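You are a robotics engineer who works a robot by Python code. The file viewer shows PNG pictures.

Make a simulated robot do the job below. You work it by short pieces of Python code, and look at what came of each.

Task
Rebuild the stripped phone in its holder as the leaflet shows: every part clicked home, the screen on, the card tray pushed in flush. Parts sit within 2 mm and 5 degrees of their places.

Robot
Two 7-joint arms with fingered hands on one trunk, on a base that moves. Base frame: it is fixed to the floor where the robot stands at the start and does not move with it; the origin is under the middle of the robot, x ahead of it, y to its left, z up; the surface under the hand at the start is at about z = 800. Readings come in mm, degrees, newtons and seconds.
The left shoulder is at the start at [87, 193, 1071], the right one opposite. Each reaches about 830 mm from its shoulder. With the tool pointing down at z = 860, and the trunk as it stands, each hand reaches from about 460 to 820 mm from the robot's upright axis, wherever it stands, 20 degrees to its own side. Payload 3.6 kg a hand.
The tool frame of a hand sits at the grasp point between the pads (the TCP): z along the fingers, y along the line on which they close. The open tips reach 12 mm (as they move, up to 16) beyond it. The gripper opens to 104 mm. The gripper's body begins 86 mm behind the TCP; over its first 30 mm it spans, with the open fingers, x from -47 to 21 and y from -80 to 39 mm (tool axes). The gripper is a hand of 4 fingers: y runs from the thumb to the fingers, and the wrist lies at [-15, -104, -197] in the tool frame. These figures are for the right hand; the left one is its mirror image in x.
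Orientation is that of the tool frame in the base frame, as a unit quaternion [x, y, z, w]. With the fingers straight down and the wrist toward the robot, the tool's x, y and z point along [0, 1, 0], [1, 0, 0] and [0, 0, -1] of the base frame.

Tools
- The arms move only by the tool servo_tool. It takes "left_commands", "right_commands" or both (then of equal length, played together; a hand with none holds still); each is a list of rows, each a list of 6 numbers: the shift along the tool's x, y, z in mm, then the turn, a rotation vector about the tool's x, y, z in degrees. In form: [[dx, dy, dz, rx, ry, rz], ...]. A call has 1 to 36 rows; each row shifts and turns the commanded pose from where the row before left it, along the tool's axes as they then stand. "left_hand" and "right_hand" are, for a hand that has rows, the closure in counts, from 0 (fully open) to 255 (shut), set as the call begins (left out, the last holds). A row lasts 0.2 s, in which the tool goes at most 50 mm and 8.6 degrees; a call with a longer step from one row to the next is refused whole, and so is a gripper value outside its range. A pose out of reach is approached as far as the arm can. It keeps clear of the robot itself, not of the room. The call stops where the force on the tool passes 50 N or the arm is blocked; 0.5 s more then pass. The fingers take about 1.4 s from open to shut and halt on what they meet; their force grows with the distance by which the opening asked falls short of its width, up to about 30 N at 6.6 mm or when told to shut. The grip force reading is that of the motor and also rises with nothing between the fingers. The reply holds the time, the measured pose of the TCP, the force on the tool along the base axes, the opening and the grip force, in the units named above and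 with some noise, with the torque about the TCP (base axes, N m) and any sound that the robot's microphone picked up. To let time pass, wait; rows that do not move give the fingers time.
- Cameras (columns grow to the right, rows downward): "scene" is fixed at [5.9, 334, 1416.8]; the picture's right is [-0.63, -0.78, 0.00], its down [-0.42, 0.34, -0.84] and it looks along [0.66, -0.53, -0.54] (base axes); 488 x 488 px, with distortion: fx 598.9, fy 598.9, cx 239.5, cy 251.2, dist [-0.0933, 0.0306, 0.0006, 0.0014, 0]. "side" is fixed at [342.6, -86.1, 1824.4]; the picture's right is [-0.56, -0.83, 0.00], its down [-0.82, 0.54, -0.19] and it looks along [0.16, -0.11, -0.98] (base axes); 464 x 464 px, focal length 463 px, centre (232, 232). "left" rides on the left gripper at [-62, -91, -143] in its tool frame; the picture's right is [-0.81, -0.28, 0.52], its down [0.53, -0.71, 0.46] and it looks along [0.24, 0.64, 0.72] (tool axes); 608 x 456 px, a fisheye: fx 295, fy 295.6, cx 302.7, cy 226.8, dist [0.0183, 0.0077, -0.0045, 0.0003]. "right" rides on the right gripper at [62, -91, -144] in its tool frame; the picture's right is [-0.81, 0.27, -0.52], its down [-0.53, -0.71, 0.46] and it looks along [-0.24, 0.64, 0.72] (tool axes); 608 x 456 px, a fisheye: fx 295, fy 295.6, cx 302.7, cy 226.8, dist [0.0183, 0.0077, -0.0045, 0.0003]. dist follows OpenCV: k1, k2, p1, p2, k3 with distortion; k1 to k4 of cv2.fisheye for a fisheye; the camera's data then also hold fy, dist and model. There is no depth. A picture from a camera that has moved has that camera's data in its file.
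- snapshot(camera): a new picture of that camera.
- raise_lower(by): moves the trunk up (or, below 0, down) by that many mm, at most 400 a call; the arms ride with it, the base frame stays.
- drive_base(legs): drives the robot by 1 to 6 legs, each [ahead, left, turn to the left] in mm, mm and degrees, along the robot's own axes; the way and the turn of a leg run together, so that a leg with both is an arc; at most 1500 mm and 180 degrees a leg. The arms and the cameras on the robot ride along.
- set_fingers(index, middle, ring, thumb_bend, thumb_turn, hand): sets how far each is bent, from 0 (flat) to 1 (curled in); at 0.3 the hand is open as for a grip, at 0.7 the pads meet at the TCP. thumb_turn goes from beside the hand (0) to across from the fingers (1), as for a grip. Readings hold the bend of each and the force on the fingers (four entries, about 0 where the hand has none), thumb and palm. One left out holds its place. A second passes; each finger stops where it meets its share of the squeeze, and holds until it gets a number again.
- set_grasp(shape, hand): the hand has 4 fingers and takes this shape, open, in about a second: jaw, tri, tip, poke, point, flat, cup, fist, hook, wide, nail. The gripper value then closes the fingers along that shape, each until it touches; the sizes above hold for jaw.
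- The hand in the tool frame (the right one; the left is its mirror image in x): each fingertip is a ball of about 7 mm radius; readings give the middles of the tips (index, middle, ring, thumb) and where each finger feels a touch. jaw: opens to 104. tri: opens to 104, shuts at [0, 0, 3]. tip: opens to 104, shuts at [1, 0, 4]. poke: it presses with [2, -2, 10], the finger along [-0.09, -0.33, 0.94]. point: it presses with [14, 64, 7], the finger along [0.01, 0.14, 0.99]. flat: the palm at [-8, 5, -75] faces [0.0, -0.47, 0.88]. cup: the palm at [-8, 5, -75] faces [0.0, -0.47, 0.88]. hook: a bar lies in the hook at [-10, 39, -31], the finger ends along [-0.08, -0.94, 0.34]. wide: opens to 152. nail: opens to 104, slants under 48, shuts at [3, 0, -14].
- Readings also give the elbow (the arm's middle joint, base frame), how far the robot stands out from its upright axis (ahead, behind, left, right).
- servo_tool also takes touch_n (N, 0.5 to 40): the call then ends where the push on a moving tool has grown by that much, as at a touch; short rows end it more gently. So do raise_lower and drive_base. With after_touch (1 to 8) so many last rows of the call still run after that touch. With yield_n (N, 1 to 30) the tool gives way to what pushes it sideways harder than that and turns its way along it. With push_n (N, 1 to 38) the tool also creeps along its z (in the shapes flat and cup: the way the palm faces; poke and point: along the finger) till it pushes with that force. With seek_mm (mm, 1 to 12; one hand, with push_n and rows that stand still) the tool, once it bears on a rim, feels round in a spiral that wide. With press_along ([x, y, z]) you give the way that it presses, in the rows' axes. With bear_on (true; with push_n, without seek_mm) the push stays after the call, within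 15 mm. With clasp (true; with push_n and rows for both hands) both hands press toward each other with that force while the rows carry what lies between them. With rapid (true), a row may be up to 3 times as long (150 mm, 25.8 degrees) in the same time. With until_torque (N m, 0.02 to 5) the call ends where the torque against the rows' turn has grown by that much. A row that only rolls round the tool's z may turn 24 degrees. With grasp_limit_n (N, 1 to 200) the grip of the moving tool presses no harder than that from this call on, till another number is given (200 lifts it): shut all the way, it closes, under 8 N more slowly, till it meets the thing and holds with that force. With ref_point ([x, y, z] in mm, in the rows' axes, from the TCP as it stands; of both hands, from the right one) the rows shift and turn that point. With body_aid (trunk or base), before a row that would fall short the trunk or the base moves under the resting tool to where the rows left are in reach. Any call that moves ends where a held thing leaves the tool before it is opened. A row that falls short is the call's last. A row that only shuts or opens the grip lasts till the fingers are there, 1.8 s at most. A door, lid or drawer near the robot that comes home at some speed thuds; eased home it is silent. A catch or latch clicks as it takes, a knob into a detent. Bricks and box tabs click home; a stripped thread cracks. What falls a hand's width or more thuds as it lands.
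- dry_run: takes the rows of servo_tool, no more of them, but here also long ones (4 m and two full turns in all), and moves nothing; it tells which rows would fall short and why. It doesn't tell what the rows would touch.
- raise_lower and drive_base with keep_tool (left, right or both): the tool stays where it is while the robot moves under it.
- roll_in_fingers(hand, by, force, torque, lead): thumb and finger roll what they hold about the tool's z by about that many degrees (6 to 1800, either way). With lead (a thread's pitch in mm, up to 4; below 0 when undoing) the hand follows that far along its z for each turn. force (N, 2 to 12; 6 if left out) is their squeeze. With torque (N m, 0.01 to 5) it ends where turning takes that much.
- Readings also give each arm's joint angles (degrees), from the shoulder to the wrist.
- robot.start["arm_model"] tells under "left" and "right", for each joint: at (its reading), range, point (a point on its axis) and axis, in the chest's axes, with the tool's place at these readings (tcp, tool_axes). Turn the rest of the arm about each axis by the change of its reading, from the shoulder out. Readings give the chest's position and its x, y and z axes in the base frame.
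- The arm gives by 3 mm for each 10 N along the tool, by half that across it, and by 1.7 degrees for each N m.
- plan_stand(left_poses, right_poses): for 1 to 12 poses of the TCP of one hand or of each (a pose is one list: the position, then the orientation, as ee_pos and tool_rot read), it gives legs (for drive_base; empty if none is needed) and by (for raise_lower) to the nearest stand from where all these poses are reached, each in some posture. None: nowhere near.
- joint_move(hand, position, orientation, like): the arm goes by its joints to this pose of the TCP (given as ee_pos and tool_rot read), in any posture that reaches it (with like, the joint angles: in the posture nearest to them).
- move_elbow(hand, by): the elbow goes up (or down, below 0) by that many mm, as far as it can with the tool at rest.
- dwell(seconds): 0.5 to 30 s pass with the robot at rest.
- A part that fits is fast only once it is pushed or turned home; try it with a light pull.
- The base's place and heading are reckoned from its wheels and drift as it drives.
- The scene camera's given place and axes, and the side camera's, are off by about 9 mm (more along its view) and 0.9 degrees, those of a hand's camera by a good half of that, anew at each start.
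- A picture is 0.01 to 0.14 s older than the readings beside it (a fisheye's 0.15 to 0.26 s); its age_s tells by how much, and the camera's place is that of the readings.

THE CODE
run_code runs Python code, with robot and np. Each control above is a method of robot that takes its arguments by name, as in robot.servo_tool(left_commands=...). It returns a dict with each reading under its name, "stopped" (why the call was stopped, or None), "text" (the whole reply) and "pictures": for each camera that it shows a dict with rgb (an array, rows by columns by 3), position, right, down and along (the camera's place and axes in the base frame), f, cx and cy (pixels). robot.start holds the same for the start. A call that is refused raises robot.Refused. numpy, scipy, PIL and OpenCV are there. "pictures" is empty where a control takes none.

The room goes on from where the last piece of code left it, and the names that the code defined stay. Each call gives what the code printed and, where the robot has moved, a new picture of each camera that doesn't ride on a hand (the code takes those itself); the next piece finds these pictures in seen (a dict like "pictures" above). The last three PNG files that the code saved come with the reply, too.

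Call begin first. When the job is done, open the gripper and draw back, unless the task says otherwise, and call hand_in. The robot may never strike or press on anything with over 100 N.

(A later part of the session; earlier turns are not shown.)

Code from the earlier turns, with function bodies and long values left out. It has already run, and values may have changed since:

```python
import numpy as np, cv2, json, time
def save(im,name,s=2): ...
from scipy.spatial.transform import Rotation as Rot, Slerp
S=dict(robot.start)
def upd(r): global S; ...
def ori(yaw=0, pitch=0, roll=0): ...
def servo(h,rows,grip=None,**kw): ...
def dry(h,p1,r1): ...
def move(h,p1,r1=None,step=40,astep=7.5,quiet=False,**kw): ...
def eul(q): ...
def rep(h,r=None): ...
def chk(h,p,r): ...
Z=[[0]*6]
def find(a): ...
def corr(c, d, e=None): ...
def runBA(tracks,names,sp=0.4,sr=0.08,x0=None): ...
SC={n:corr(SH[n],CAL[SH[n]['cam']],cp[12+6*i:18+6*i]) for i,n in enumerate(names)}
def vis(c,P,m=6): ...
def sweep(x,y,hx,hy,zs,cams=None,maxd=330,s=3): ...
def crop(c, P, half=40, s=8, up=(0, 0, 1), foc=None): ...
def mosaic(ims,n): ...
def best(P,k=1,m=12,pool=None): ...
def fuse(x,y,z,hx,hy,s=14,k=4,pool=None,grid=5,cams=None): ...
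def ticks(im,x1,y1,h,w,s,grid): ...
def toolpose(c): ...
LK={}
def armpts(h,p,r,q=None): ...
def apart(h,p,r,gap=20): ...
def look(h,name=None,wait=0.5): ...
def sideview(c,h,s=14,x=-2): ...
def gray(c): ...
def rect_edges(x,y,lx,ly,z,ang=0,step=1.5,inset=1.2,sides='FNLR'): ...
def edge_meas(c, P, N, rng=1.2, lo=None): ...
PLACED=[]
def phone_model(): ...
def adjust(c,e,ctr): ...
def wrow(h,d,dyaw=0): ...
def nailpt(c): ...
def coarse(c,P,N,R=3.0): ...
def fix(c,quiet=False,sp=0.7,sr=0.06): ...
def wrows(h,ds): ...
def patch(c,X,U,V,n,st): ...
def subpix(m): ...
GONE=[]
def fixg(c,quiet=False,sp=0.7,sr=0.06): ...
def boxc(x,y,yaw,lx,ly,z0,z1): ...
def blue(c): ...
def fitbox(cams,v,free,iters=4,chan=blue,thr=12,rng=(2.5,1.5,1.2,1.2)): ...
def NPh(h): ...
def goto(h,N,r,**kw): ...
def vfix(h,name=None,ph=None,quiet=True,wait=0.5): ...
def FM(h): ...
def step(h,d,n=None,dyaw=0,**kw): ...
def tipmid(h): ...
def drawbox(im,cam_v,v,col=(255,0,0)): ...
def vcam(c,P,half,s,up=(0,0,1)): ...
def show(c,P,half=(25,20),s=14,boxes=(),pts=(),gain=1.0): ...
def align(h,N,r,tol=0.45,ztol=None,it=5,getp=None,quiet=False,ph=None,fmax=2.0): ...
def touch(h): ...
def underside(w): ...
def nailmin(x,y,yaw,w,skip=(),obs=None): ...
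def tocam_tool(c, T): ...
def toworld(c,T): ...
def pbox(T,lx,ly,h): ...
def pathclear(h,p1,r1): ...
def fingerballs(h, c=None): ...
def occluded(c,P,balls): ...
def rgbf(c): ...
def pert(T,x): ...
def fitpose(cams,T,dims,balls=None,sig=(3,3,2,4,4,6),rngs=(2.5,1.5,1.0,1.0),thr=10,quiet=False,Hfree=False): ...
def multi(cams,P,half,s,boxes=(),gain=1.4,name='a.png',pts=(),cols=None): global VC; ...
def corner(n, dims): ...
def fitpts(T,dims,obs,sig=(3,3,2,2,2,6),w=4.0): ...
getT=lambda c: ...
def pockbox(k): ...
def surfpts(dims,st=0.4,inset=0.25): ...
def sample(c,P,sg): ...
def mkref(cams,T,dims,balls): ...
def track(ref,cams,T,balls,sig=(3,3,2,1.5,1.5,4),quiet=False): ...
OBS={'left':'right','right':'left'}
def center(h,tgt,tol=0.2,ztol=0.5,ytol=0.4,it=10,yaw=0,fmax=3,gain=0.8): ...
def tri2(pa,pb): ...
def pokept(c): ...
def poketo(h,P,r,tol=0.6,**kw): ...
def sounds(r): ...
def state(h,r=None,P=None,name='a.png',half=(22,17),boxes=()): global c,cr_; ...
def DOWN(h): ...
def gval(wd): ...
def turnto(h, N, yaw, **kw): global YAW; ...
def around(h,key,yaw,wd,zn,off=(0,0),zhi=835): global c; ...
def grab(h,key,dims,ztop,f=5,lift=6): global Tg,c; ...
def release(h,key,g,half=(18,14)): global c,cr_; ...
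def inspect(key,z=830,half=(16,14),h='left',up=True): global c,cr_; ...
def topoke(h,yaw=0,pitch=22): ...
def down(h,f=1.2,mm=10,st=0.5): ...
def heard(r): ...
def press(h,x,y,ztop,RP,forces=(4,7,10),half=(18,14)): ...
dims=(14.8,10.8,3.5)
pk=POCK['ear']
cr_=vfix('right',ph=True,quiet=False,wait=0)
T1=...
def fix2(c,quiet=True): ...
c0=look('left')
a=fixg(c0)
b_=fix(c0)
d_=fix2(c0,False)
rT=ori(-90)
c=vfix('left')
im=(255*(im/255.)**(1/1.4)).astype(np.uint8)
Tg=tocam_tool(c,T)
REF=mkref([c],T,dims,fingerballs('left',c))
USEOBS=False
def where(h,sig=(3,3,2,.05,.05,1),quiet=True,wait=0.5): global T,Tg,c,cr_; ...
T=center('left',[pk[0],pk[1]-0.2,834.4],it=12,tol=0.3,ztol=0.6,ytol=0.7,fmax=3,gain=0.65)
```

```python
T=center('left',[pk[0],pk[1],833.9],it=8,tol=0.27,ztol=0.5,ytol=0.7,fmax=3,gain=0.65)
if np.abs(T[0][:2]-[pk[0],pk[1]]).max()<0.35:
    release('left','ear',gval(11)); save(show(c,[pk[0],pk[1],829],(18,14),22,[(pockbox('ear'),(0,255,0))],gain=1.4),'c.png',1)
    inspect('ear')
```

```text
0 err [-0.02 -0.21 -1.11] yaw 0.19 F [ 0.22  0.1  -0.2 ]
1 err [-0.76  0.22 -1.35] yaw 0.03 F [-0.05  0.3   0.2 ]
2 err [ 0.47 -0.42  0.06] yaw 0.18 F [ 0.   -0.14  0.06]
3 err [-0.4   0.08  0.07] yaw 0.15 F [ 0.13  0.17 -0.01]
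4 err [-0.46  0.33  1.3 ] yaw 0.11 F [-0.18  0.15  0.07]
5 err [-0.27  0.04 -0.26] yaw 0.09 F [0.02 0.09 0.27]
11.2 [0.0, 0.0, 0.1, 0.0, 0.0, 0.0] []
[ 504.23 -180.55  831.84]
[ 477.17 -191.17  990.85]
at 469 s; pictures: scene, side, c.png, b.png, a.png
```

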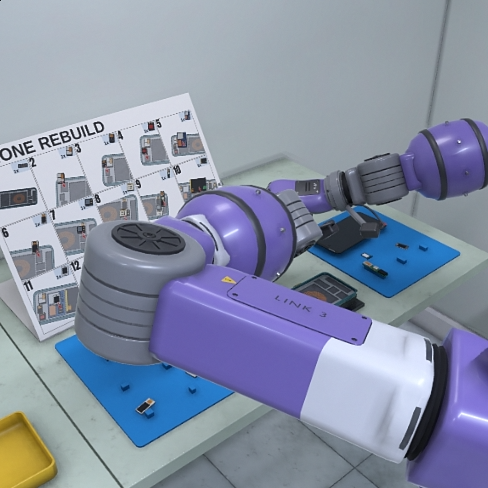

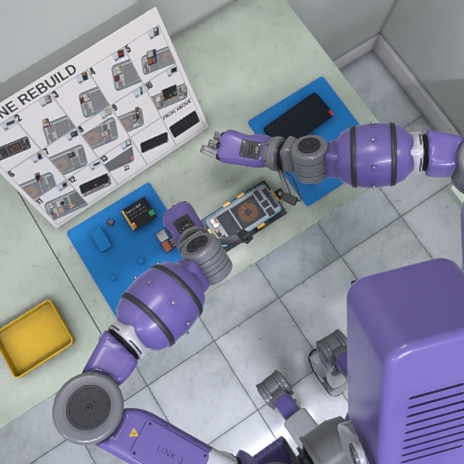

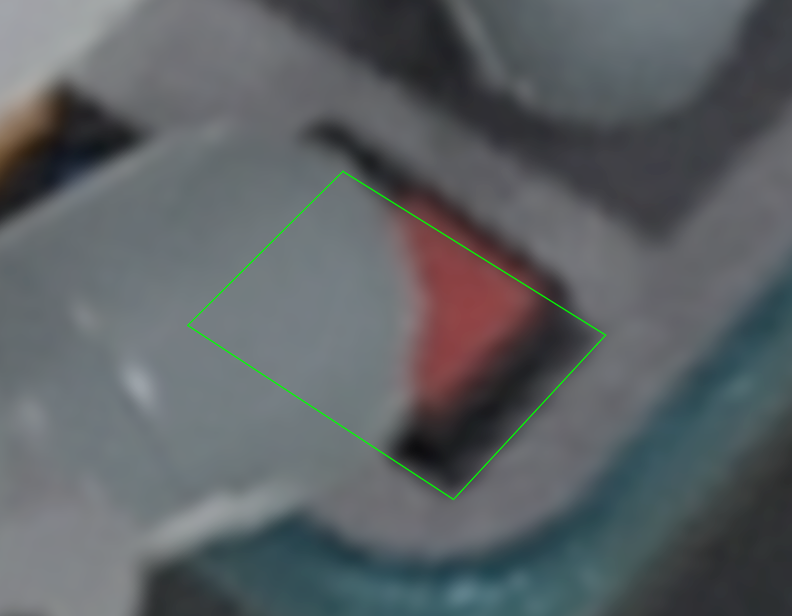

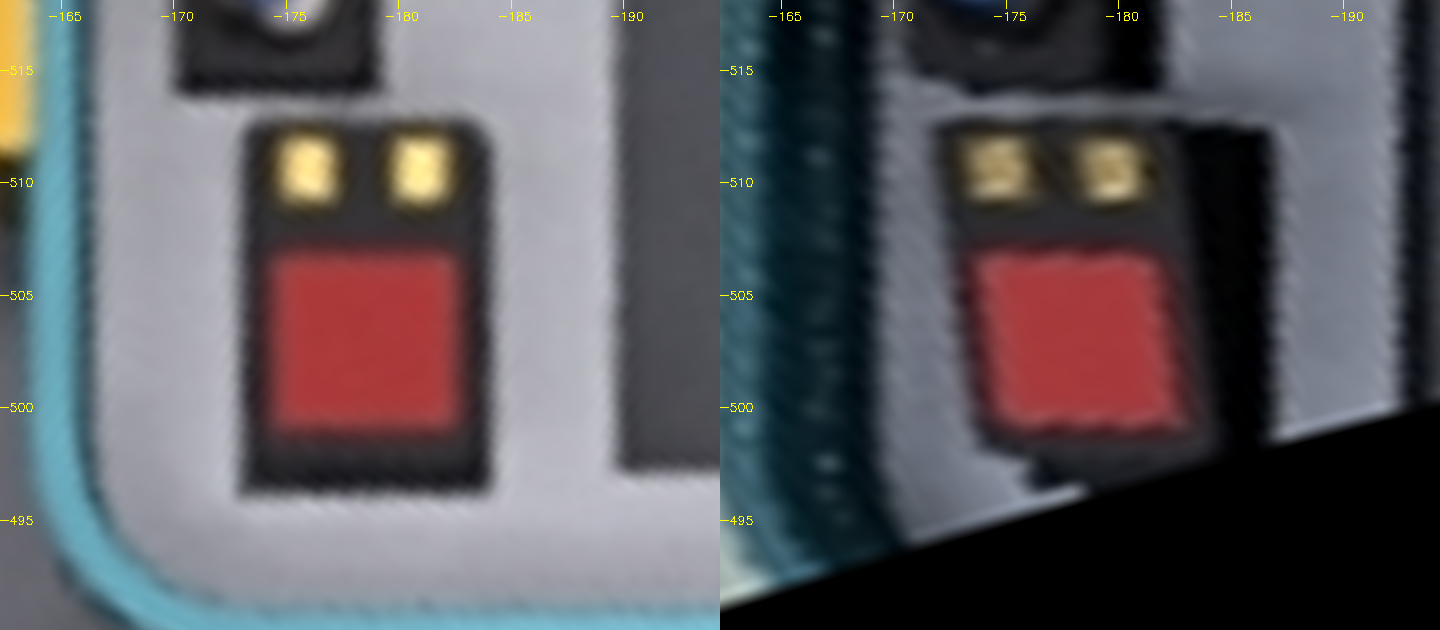

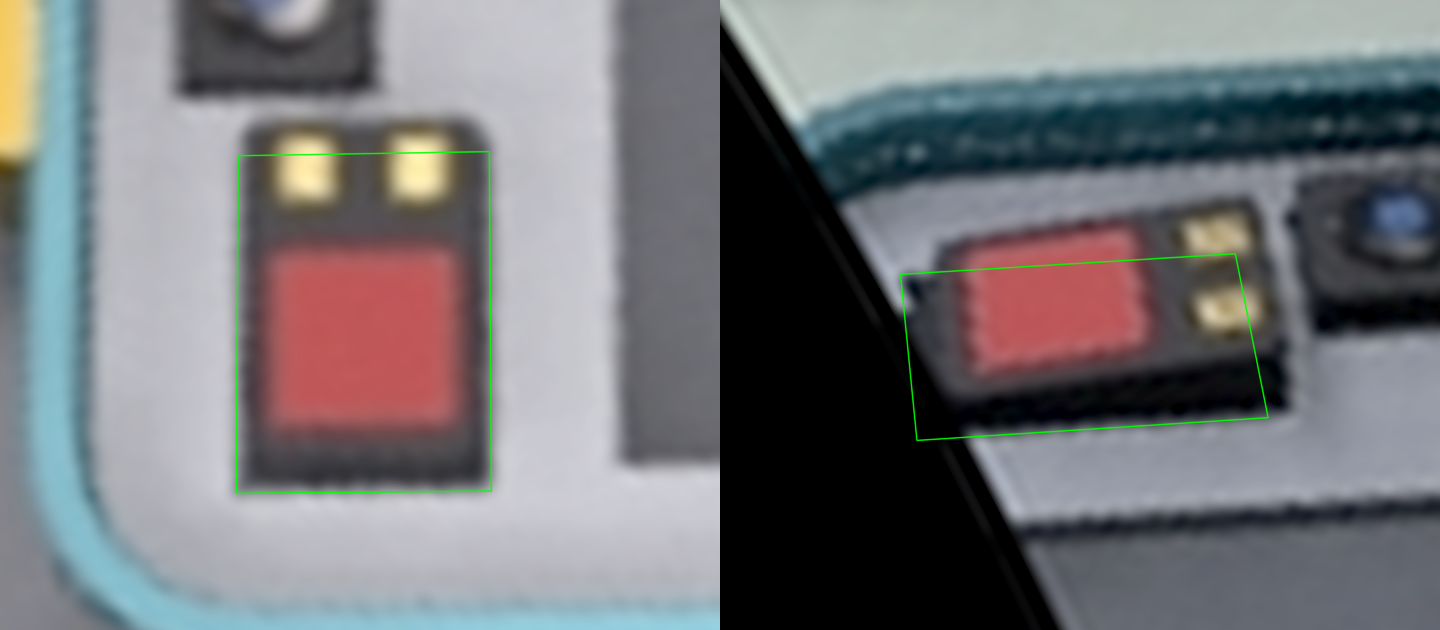

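```python
RP=topoke('left')
poketo('left',[516,-179,850],RP,tol=2)
poketo('left',[516,-179,835],RP,tol=0.6)
r=down('left'); state('left',r,[pk[0]+4,pk[1],829],name='a.png',half=(18,14))
r=servo('left',wrows('left',[[-0.6,0,-0.1]]*5+[[0,0,0]]*2)); state('left',r,[pk[0]+4,pk[1],829],name='b.png',half=(18,14))
```

```text
align left 1 at [ 516.34 -180.06  849.76] err [-0.34  1.06  0.24] ypr [ 0.14 21.96  0.1 ] F [-0.35  0.07  0.21]
align left 1 at [ 516.07 -179.19  834.64] err [-0.07  0.19  0.36] ypr [-0.3  22.3  -0.21] F [ 0.09  0.02 -0.31]
tip [ 517.17 -178.86  828.85] F [ 0.25 -0.16  0.66] [0.9, 0.0, 0.1, 0.0, 0.0, 0.0] ['left_touch: [[-2.0, 1.4, 10.1], -, -, -]'] ["stopped in row 14 (left hand): the force on the tool changed by as much as was asked; the commanded pose now lies on the row's line, as far along as the tool got"]
tip [ 513.62 -178.97  829.93] F [-0.11  0.42  0.18] [0.3, 0.1, 0.0, 0.1, 0.0, 0.0] [] []
at 482 s; pictures: scene, side, a.png, b.png
```

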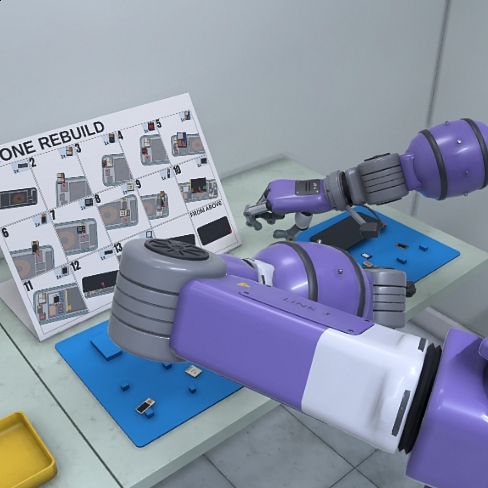

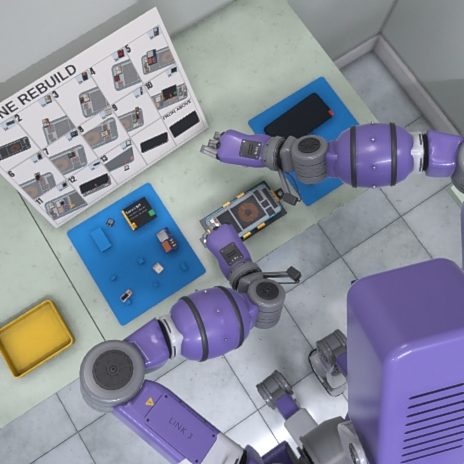

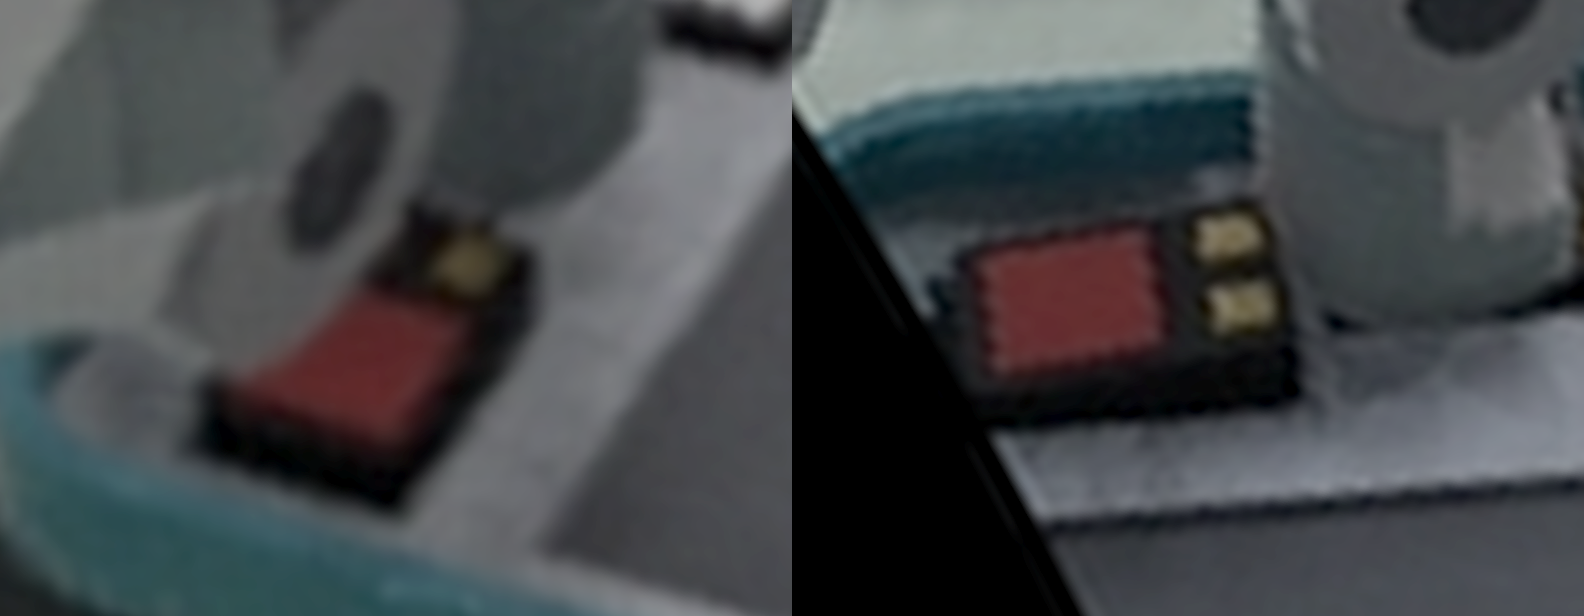

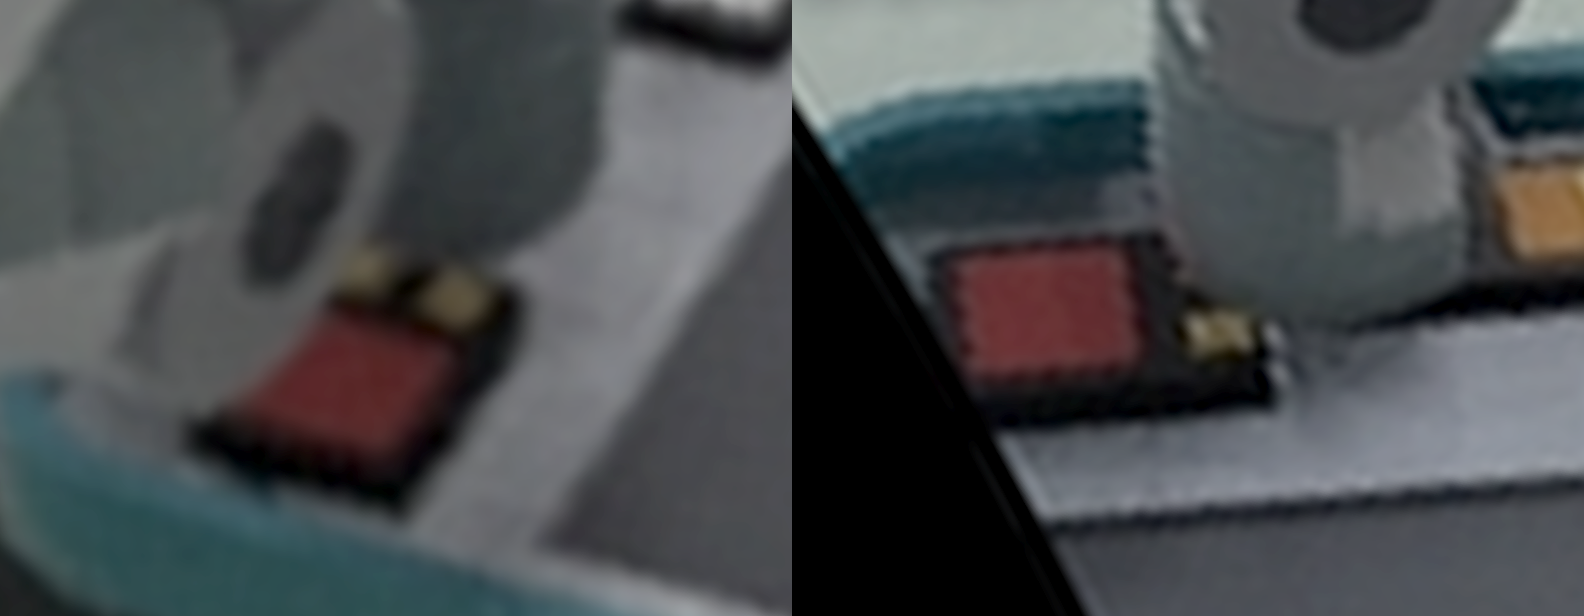

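```python
step('left',[0,0,6])
ok=press('left',pk[0],pk[1],830,RP); print(ok)
inspect('ear')
if ok: PLACED.append('ear')
move('left',[630,-15,875],ori(0),quiet=True); c1=vfix('left','mb1',ph=False,quiet=False)
move('left',[560,10,860],ori(10),quiet=True); c2=vfix('left','mb2',ph=False,quiet=False)
multi([c1,c2],[575,-71,812],(36,36),11,name='c.png',gain=1.2)
```

```text
align left 1 at [ 504.46 -178.07  835.24] err [-0.36 -0.23 -0.24] ypr [ 0.01 21.91  0.17] F [-0.06  0.16 -0.16]
tip [ 505.43 -178.09  827.9 ] F [-0.04  0.08  0.97] [0.6, 0.0, 0.0, 0.0, 0.0, 0.0] ['left_touch: [[-2.1, -0.5, 9.2], -, -, -]'] ['heard: snap', "stopped in row 14 (left hand): the force on the tool changed by as much as was asked; the commanded pose now lies on the row's line, as far along as the tool got"]
['heard: snap']
[ 478.37 -191.37  993.77]
fixg left [-0.29 -0.56  0.46 -0.04  0.03  0.07] n 85 med px 0.13
fixg left [-0.48 -0.28 -0.29  0.02 -0.01  0.08] n 85 med px 0.11
at 495 s; pictures: scene, side, b.png, a.png, c.png
```

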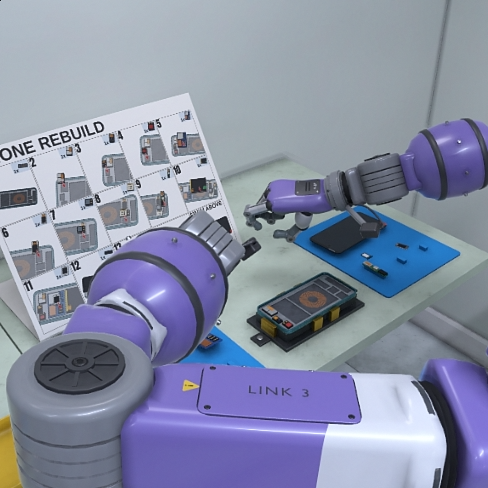

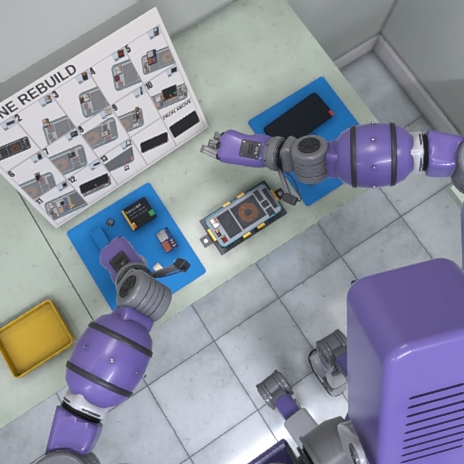

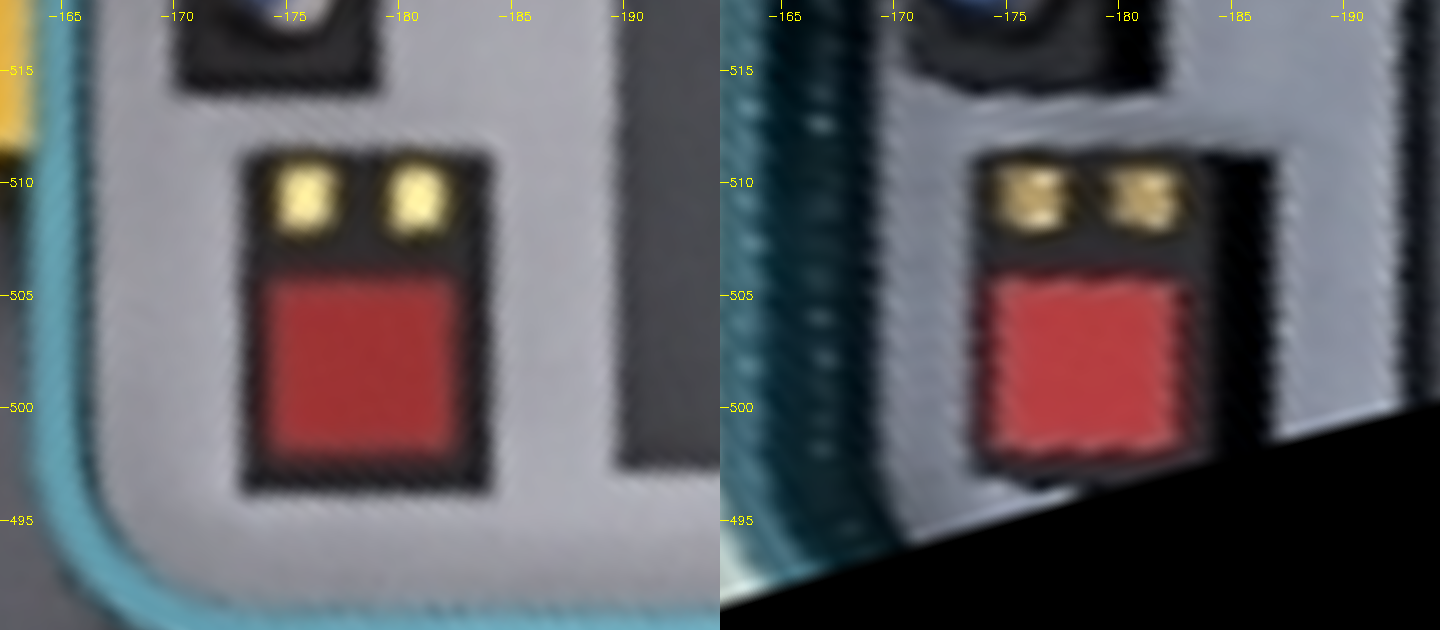

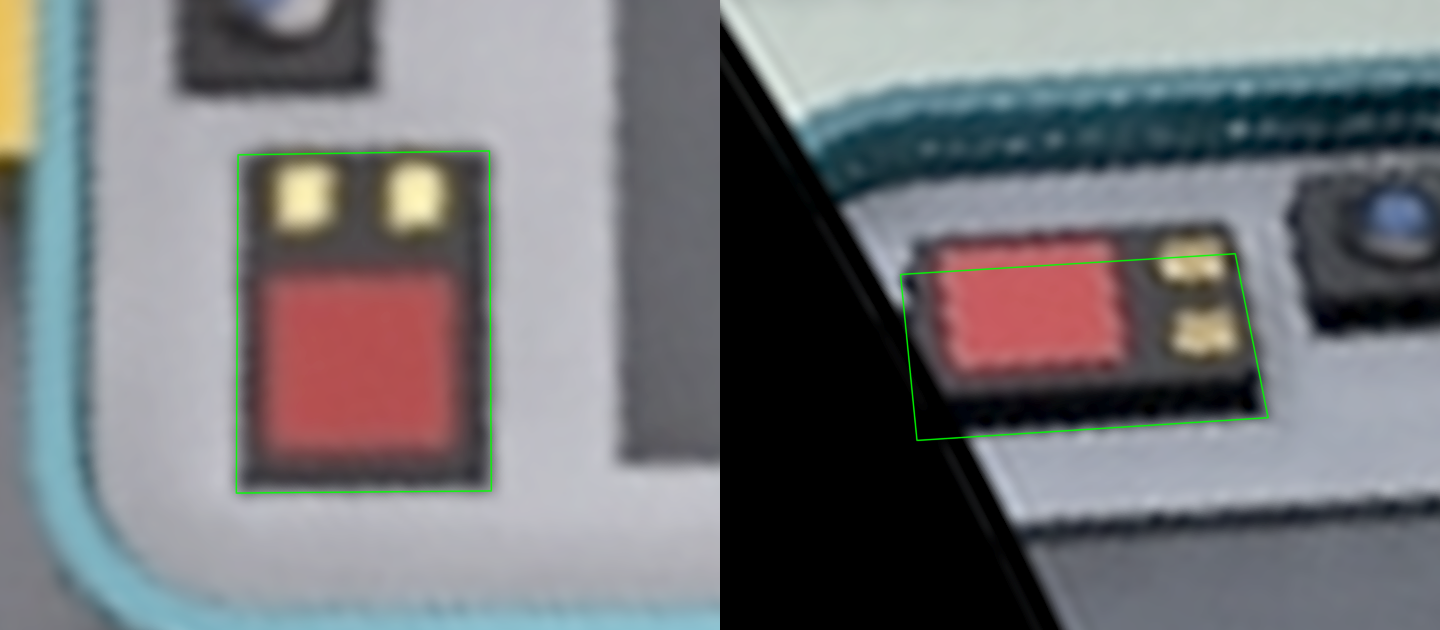

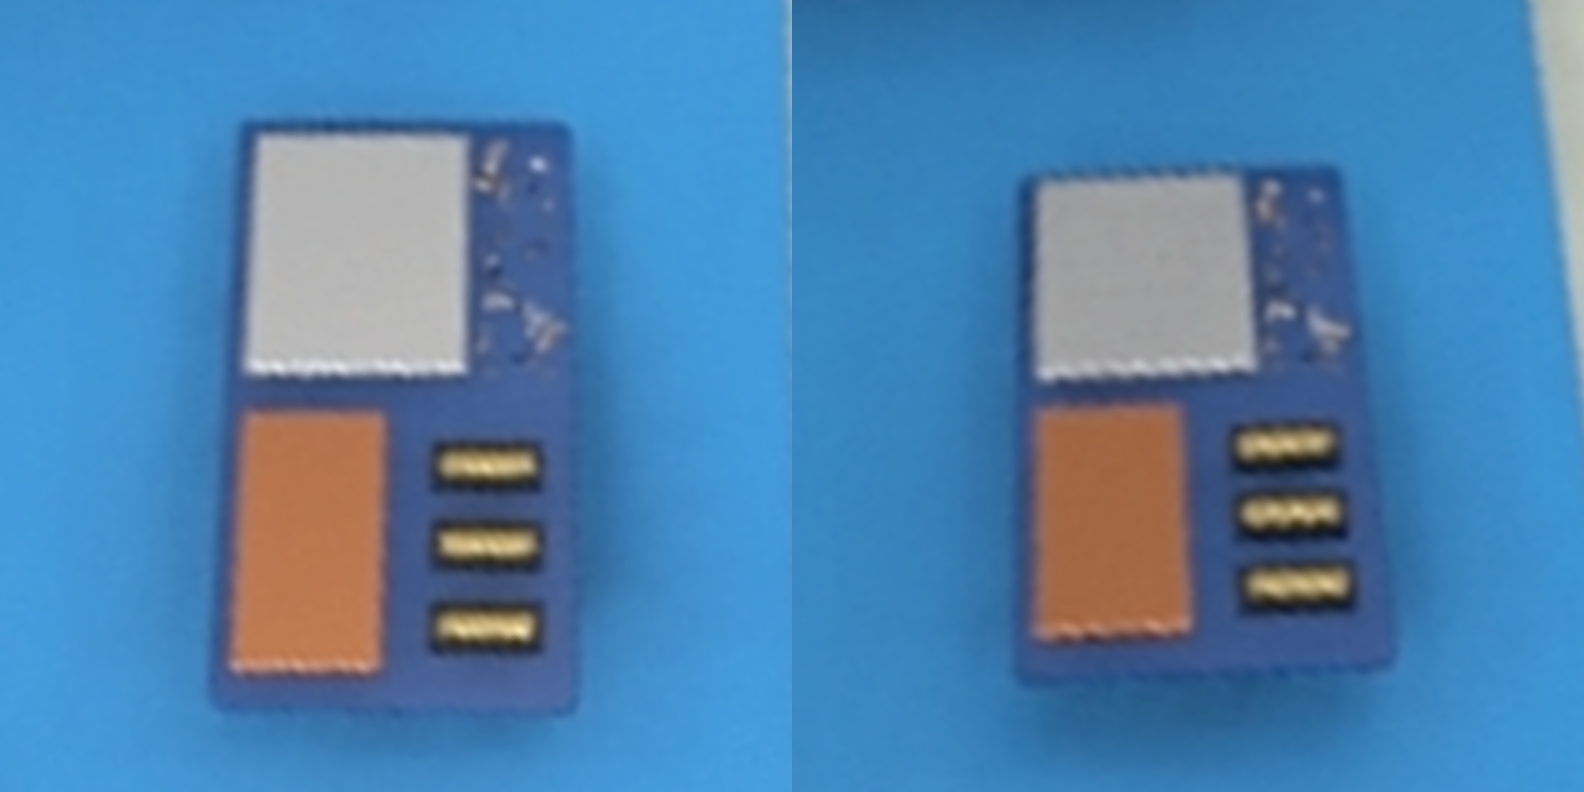

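```python
dims=(57.8,31.8,1.6)
T=(np.array([574,-71.5,812.]),Rot.from_euler('y',18,degrees=True))
T1=fitpts(T,dims,[('FLt',(237,118)),('FRt',(573,120)),('NLt',(207,712)),('NRt',(580,716)),('FLt',(1017,172)),('FRt',(1344,165)),('NLt',(1012,680)),('NRt',(1398,660))],sig=(5,5,5,10,10,10),w=3)
multi([SC['Rs12'],SC['Ls6'],SC['Ls5']],[575,-71,810],(36,28),8,[(pbox(T1,*dims),(255,0,0))],gain=1.3,name='b.png')
multi([SC['Rs12'],LK['o1']],[575,-71,810],(36,24),11,gain=1.3)
```

```text
fit [574.35 -71.31 813.34] ypr [-0.79 15.1  -0.01] res px [ 1.  2. -1.  2. -0. -1. -1. -0.  1.  1. -2. -4.  1. -2.  1.  3.]
at 495 s; pictures: b.png, a.png
```

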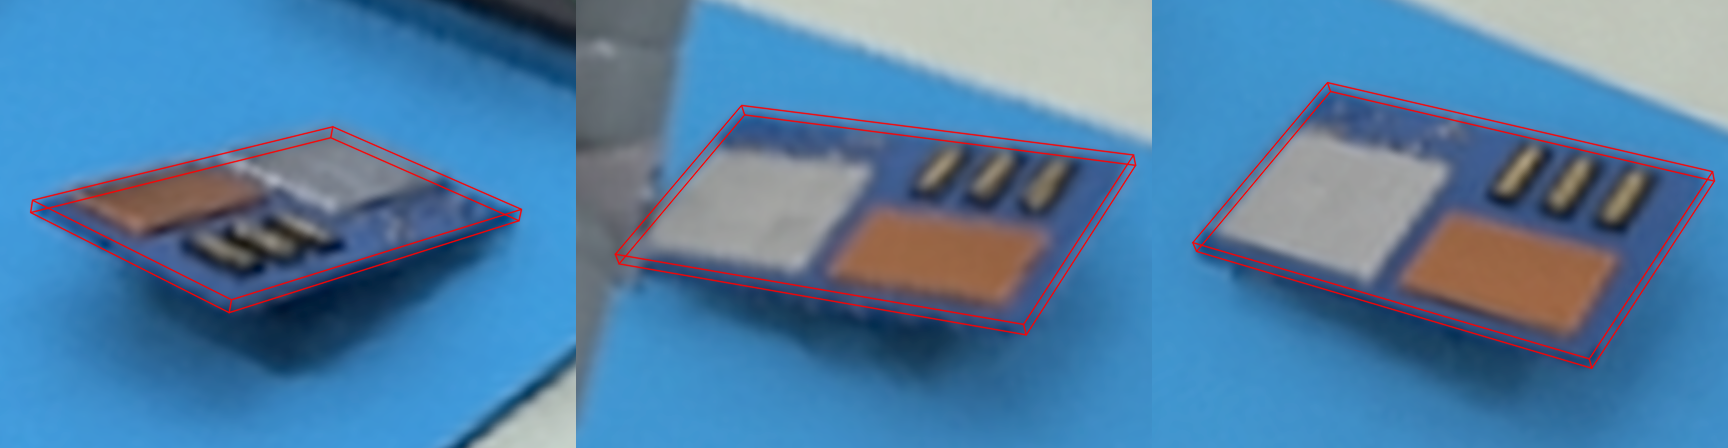

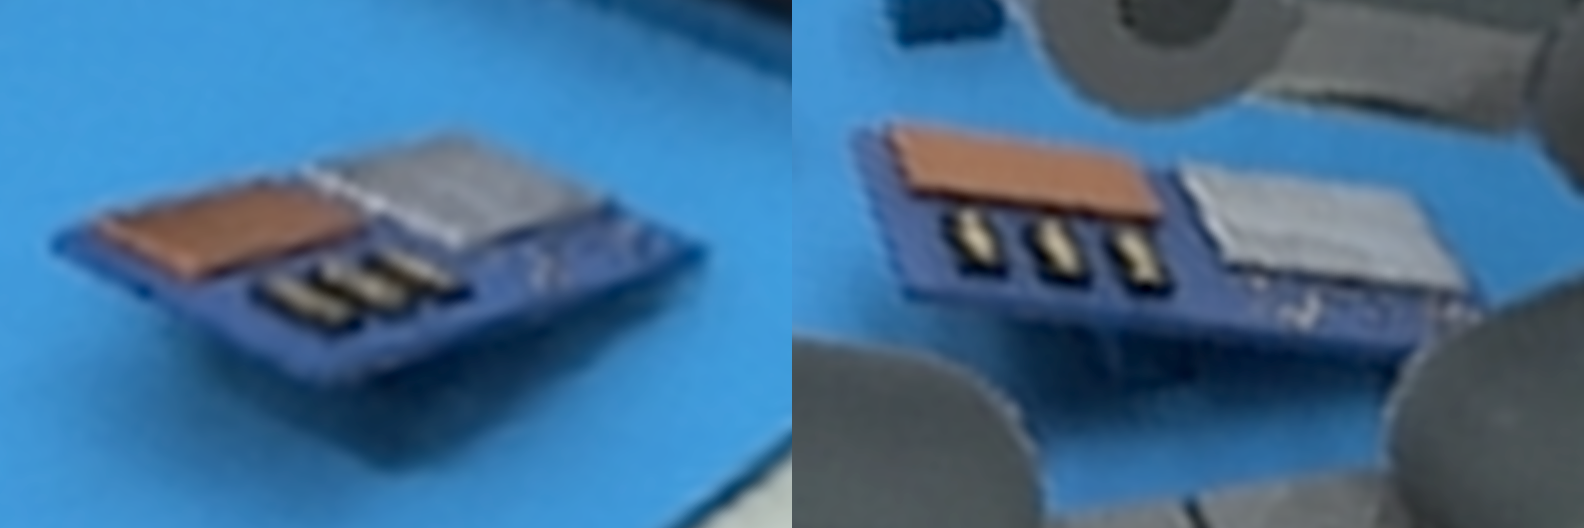

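```python
VC=[(vcam(c1,[575,-71,812],(36,36),11),0),(vcam(c2,[575,-71,812],(36,36),11),792),(vcam(SC['Rs12'],[575,-71,810],(36,24),11),2000),(vcam(LK['o1'],[575,-71,810],(36,24),11),2792)]
dims=(57.8,31.8,2.0)
Tmb=fitpts(T1,dims,[('FLt',(237,118)),('FRt',(573,120)),('NLt',(207,712)),('NRt',(580,716)),('FLt',(1017,172)),('FRt',(1344,165)),('NLt',(1012,680)),('NRt',(1398,660)),
  ('NLt',(2042,238)),('NRt',(2312,372)),('FRt',(2712,244)),('NLt',(2848,124)),('NRt',(2905,288))],sig=(5,5,5,10,10,10),w=3)
multi([SC['Rs12'],LK['o1']],[575,-71,810],(36,24),11,[(pbox(Tmb,*dims),(255,0,0))],gain=1.3,name='b.png')
LK['mbtop']=c1; TMB0=Tmb
rG=Tmb[1]*ori(-90); NG=Tmb[0]+Tmb[1].apply([0,0,-1.7]); up=Tmb[1].apply([0,0,1]); print(eul(rG),NG)
upd(robot.set_grasp(shape='nail',hand='left')); servo('left',Z*3,grip=gval(39),grasp_limit_n=5)
print(pathclear('left',NG+up*40,rG),dry('left',NG,rG).split('\n')[0])
goto('left',NG+up*40,rG); goto('left',NG+up*12,rG,quiet=True)
GONE.append(np.array([574,-71,38]))
c=align('left',NG+up*8,rG,tol=0.8,it=2,ph=False)
print(S['left_fingertips'],S['left_width'])
save(show(c,Tmb[0],(42,36),11,[(pbox(Tmb,*dims),(255,0,0))],gain=1.3),'a.png',1)
```

```text
fit [574.43 -71.23 812.88] ypr [-0.86 14.78 -0.17] res px [ 1.  2. -1.  2. -1. -2. -3. -1.  0.  1. -3. -4.  0. -0. -1.  4.  2. -2.  5.  1.  5.  1. -4.  0. -2. -1.]
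[-90.81   0.16 -14.78] [574.   -71.23 811.24]
(81, (111, 833), 'every row is in reach') every row is in reach
left t 502.1 p [579.8 -71.1 842.6] ypr [-91.3   0.6 -15.1] F [0.3, -0.5, -0.2] w 40.1 g 0.0 stop None ["left joints allow a turn about the tool's z of: [20.0, -200.0]"]
align left 2 at [575.51 -70.46 818.48] err [ 0.52 -0.78  0.49] ypr [-90.8    0.25 -14.72] F [0.07 0.04 0.11]
[[-1.0, 27.1, -14.1], [9.4, -2.9, -46.4], [25.1, -7.3, -54.8], [-2.4, -27.0, -15.5]] 40.1
at 506 s; pictures: scene, side, b.png, a.png
```

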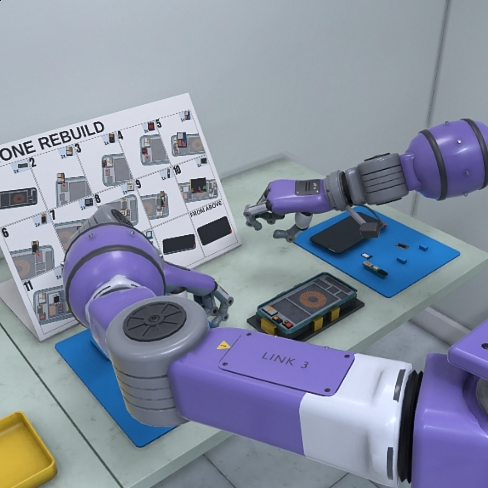

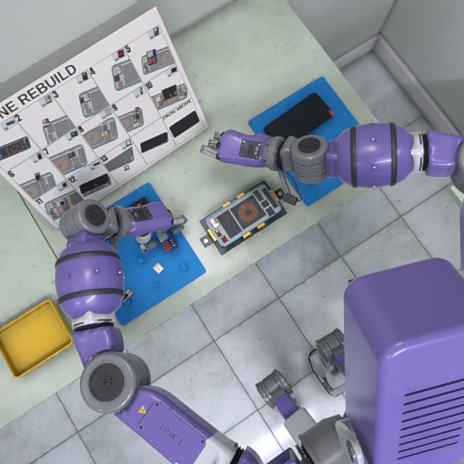

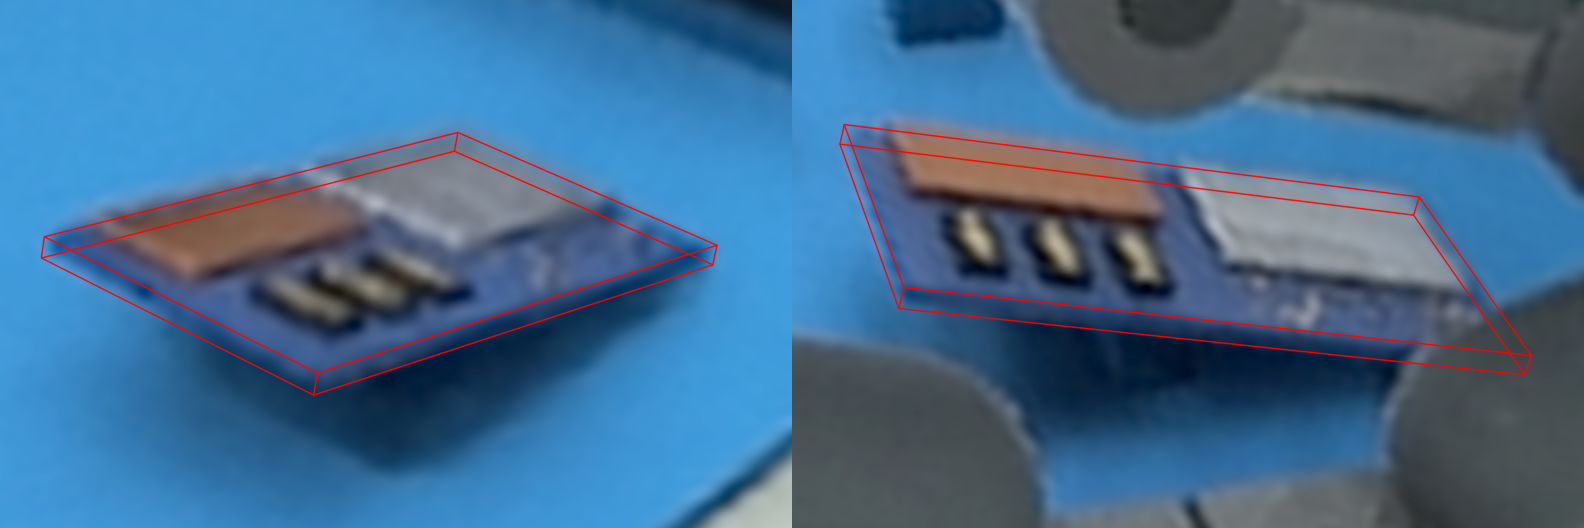

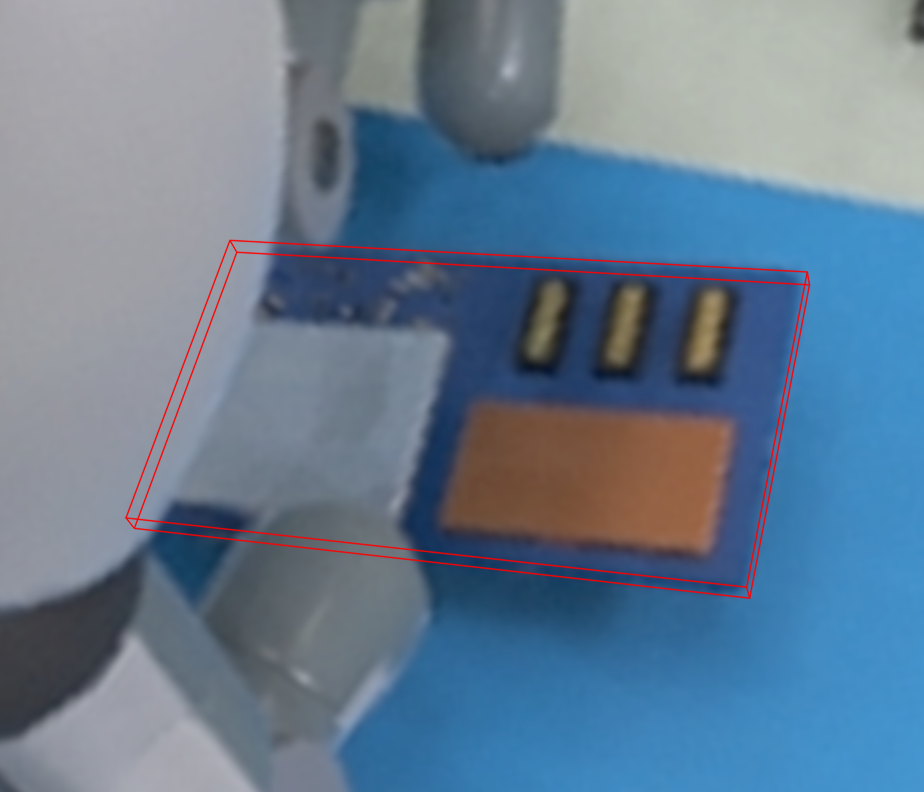

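```python
NG2=NG+[0,-1.0,-0.15]
c=align('left',NG2,rG,tol=0.7,ztol=0.3,it=7,ph=False)
ims=[show(c,Tmb[0],(42,36),9,[(pbox(Tmb,*dims),(255,0,0))],gain=1.3)]
r=servo('left',Z*3,grip=255,grasp_limit_n=5); rep('left'); c=vfix('left','mb_g1',ph=False); print(S['left_fingertips'],S['left_finger forces'],touch('left'),FM('left'),nailpt(c))
ims.append(show(c,Tmb[0],(42,36),9,[(pbox(Tmb,*dims),(255,0,0))],gain=1.3)); save(np.hstack(ims),'a.png',1)
```

```text
align left 3 at [573.46 -72.54 810.97] err [0.54 0.31 0.12] ypr [-90.79   0.31 -14.74] F [ 0.08  0.6  -0.2 ]
left t 512.4 p [576.1 -71.8 805.8] ypr [-90.8   0.3 -14.8] F [0.5, 0.8, 2.0] w 25.5 g 5.0 stop None 
[[-3.5, 20.3, -12.9], [9.1, -2.4, -57.3], [24.8, -5.6, -63.7], [-2.4, -22.6, -14.3]] [5.1, 0.0, 0.0, 0.1, 5.8, 0.0] ['left_touch: [[0.6, 15.0, -7.6], -, -, [1.4, -16.7, -7.0]]'] [0.44 0.82 1.34] [574.3  -71.55 811.91]
at 513 s; pictures: scene, side, a.png
```

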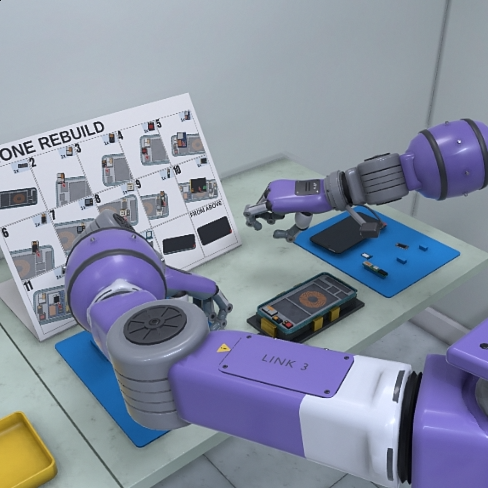

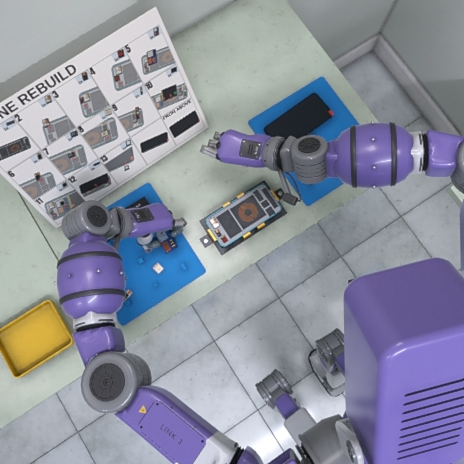

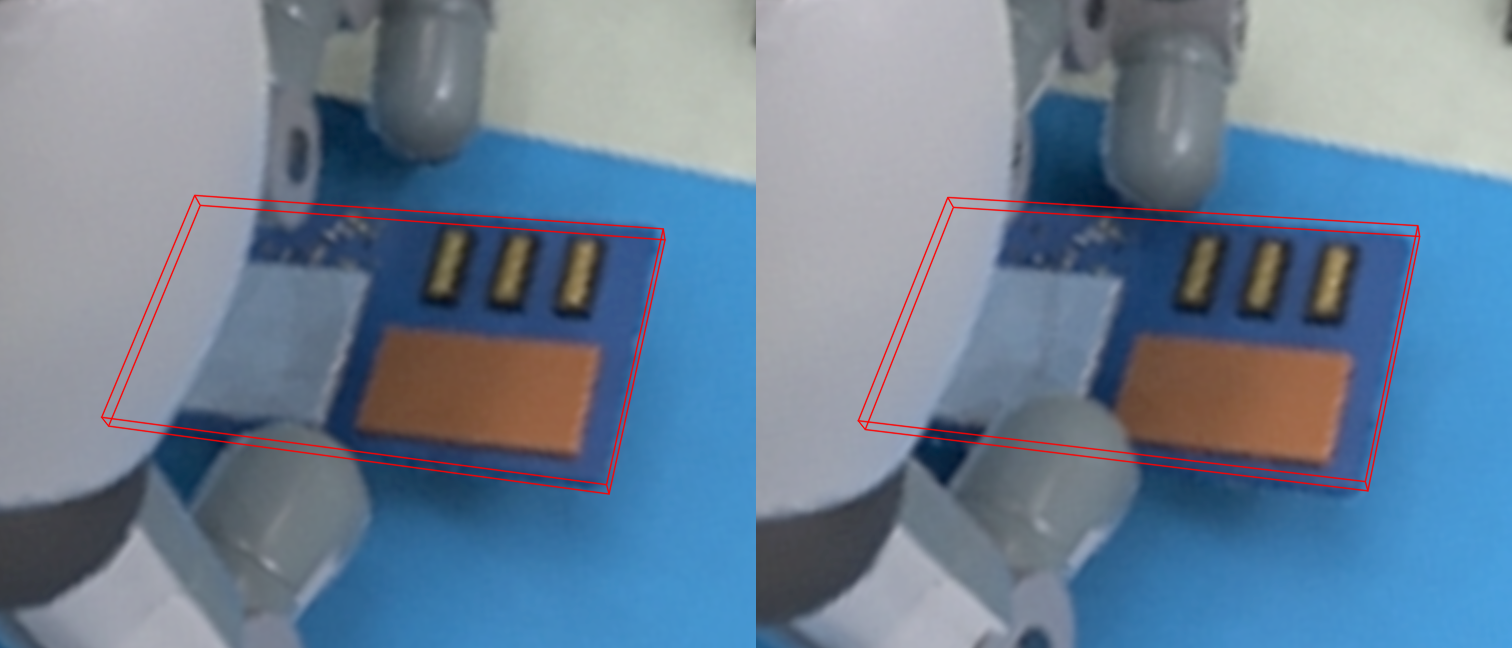

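```python
Tb=(Tmb[0]+[0,0.7,0],Tmb[1]); Tg=tocam_tool(c,Tb); REF=mkref([c],Tb,dims,np.vstack([fingerballs('left',c),np.r_[c['tp']+c['tr'].apply([5,-45,-70]),27]]))
r=step('left',up*3.5,n=4)
for i in range(3):
    c=vfix('left',ph=False,wait=1.5); T=track(REF,[c],toworld(c,Tg),fingerballs('left',c),sig=(3,3,.02,3,3,3)); print(nailpt(c),S['left_width'],S['left_finger forces'],touch('left'),FM('left'))
save(show(c,T[0],(42,36),11,[(pbox(T,*dims),(255,0,0))],gain=1.3),'a.png',1)
```

```text
track [575.25 -71.18 814.87] ypr [-1.74 12.84  0.1 ] dx [ 0.08  0.1  -0.    0.37 -2.   -0.97] ncc [1.0]
[575.05 -72.31 813.9 ] 25.1 [5.7, 0.0, 0.0, 0.0, 5.7, 0.0] ['left_touch: [[1.5, 14.8, -7.1], -, -, [2.2, -17.8, -6.5]]'] [-0.02 -0.26 -0.35]
track [575.25 -71.18 814.88] ypr [-1.76 12.85  0.09] dx [ 0.07  0.1  -0.    0.35 -1.99 -0.99] ncc [1.0]
[575.05 -72.3  813.9 ] 25.1 [5.5, 0.0, 0.1, 0.0, 5.6, 0.0] ['left_touch: [[0.8, 14.6, -7.2], -, -, [1.9, -16.3, -7.0]]'] [ 0.2   0.01 -0.27]
track [575.25 -71.17 814.87] ypr [-1.75 12.83  0.11] dx [ 0.08  0.11 -0.    0.37 -2.01 -0.97] ncc [1.0]
[575.05 -72.3  813.9 ] 25.1 [5.5, 0.1, 0.0, 0.0, 5.7, 0.0] ['left_touch: [[0.9, 15.6, -6.7], -, -, [1.4, -16.8, -7.1]]'] [ 0.03  0.18 -0.46]
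at 519 s; pictures: scene, side, a.png
```

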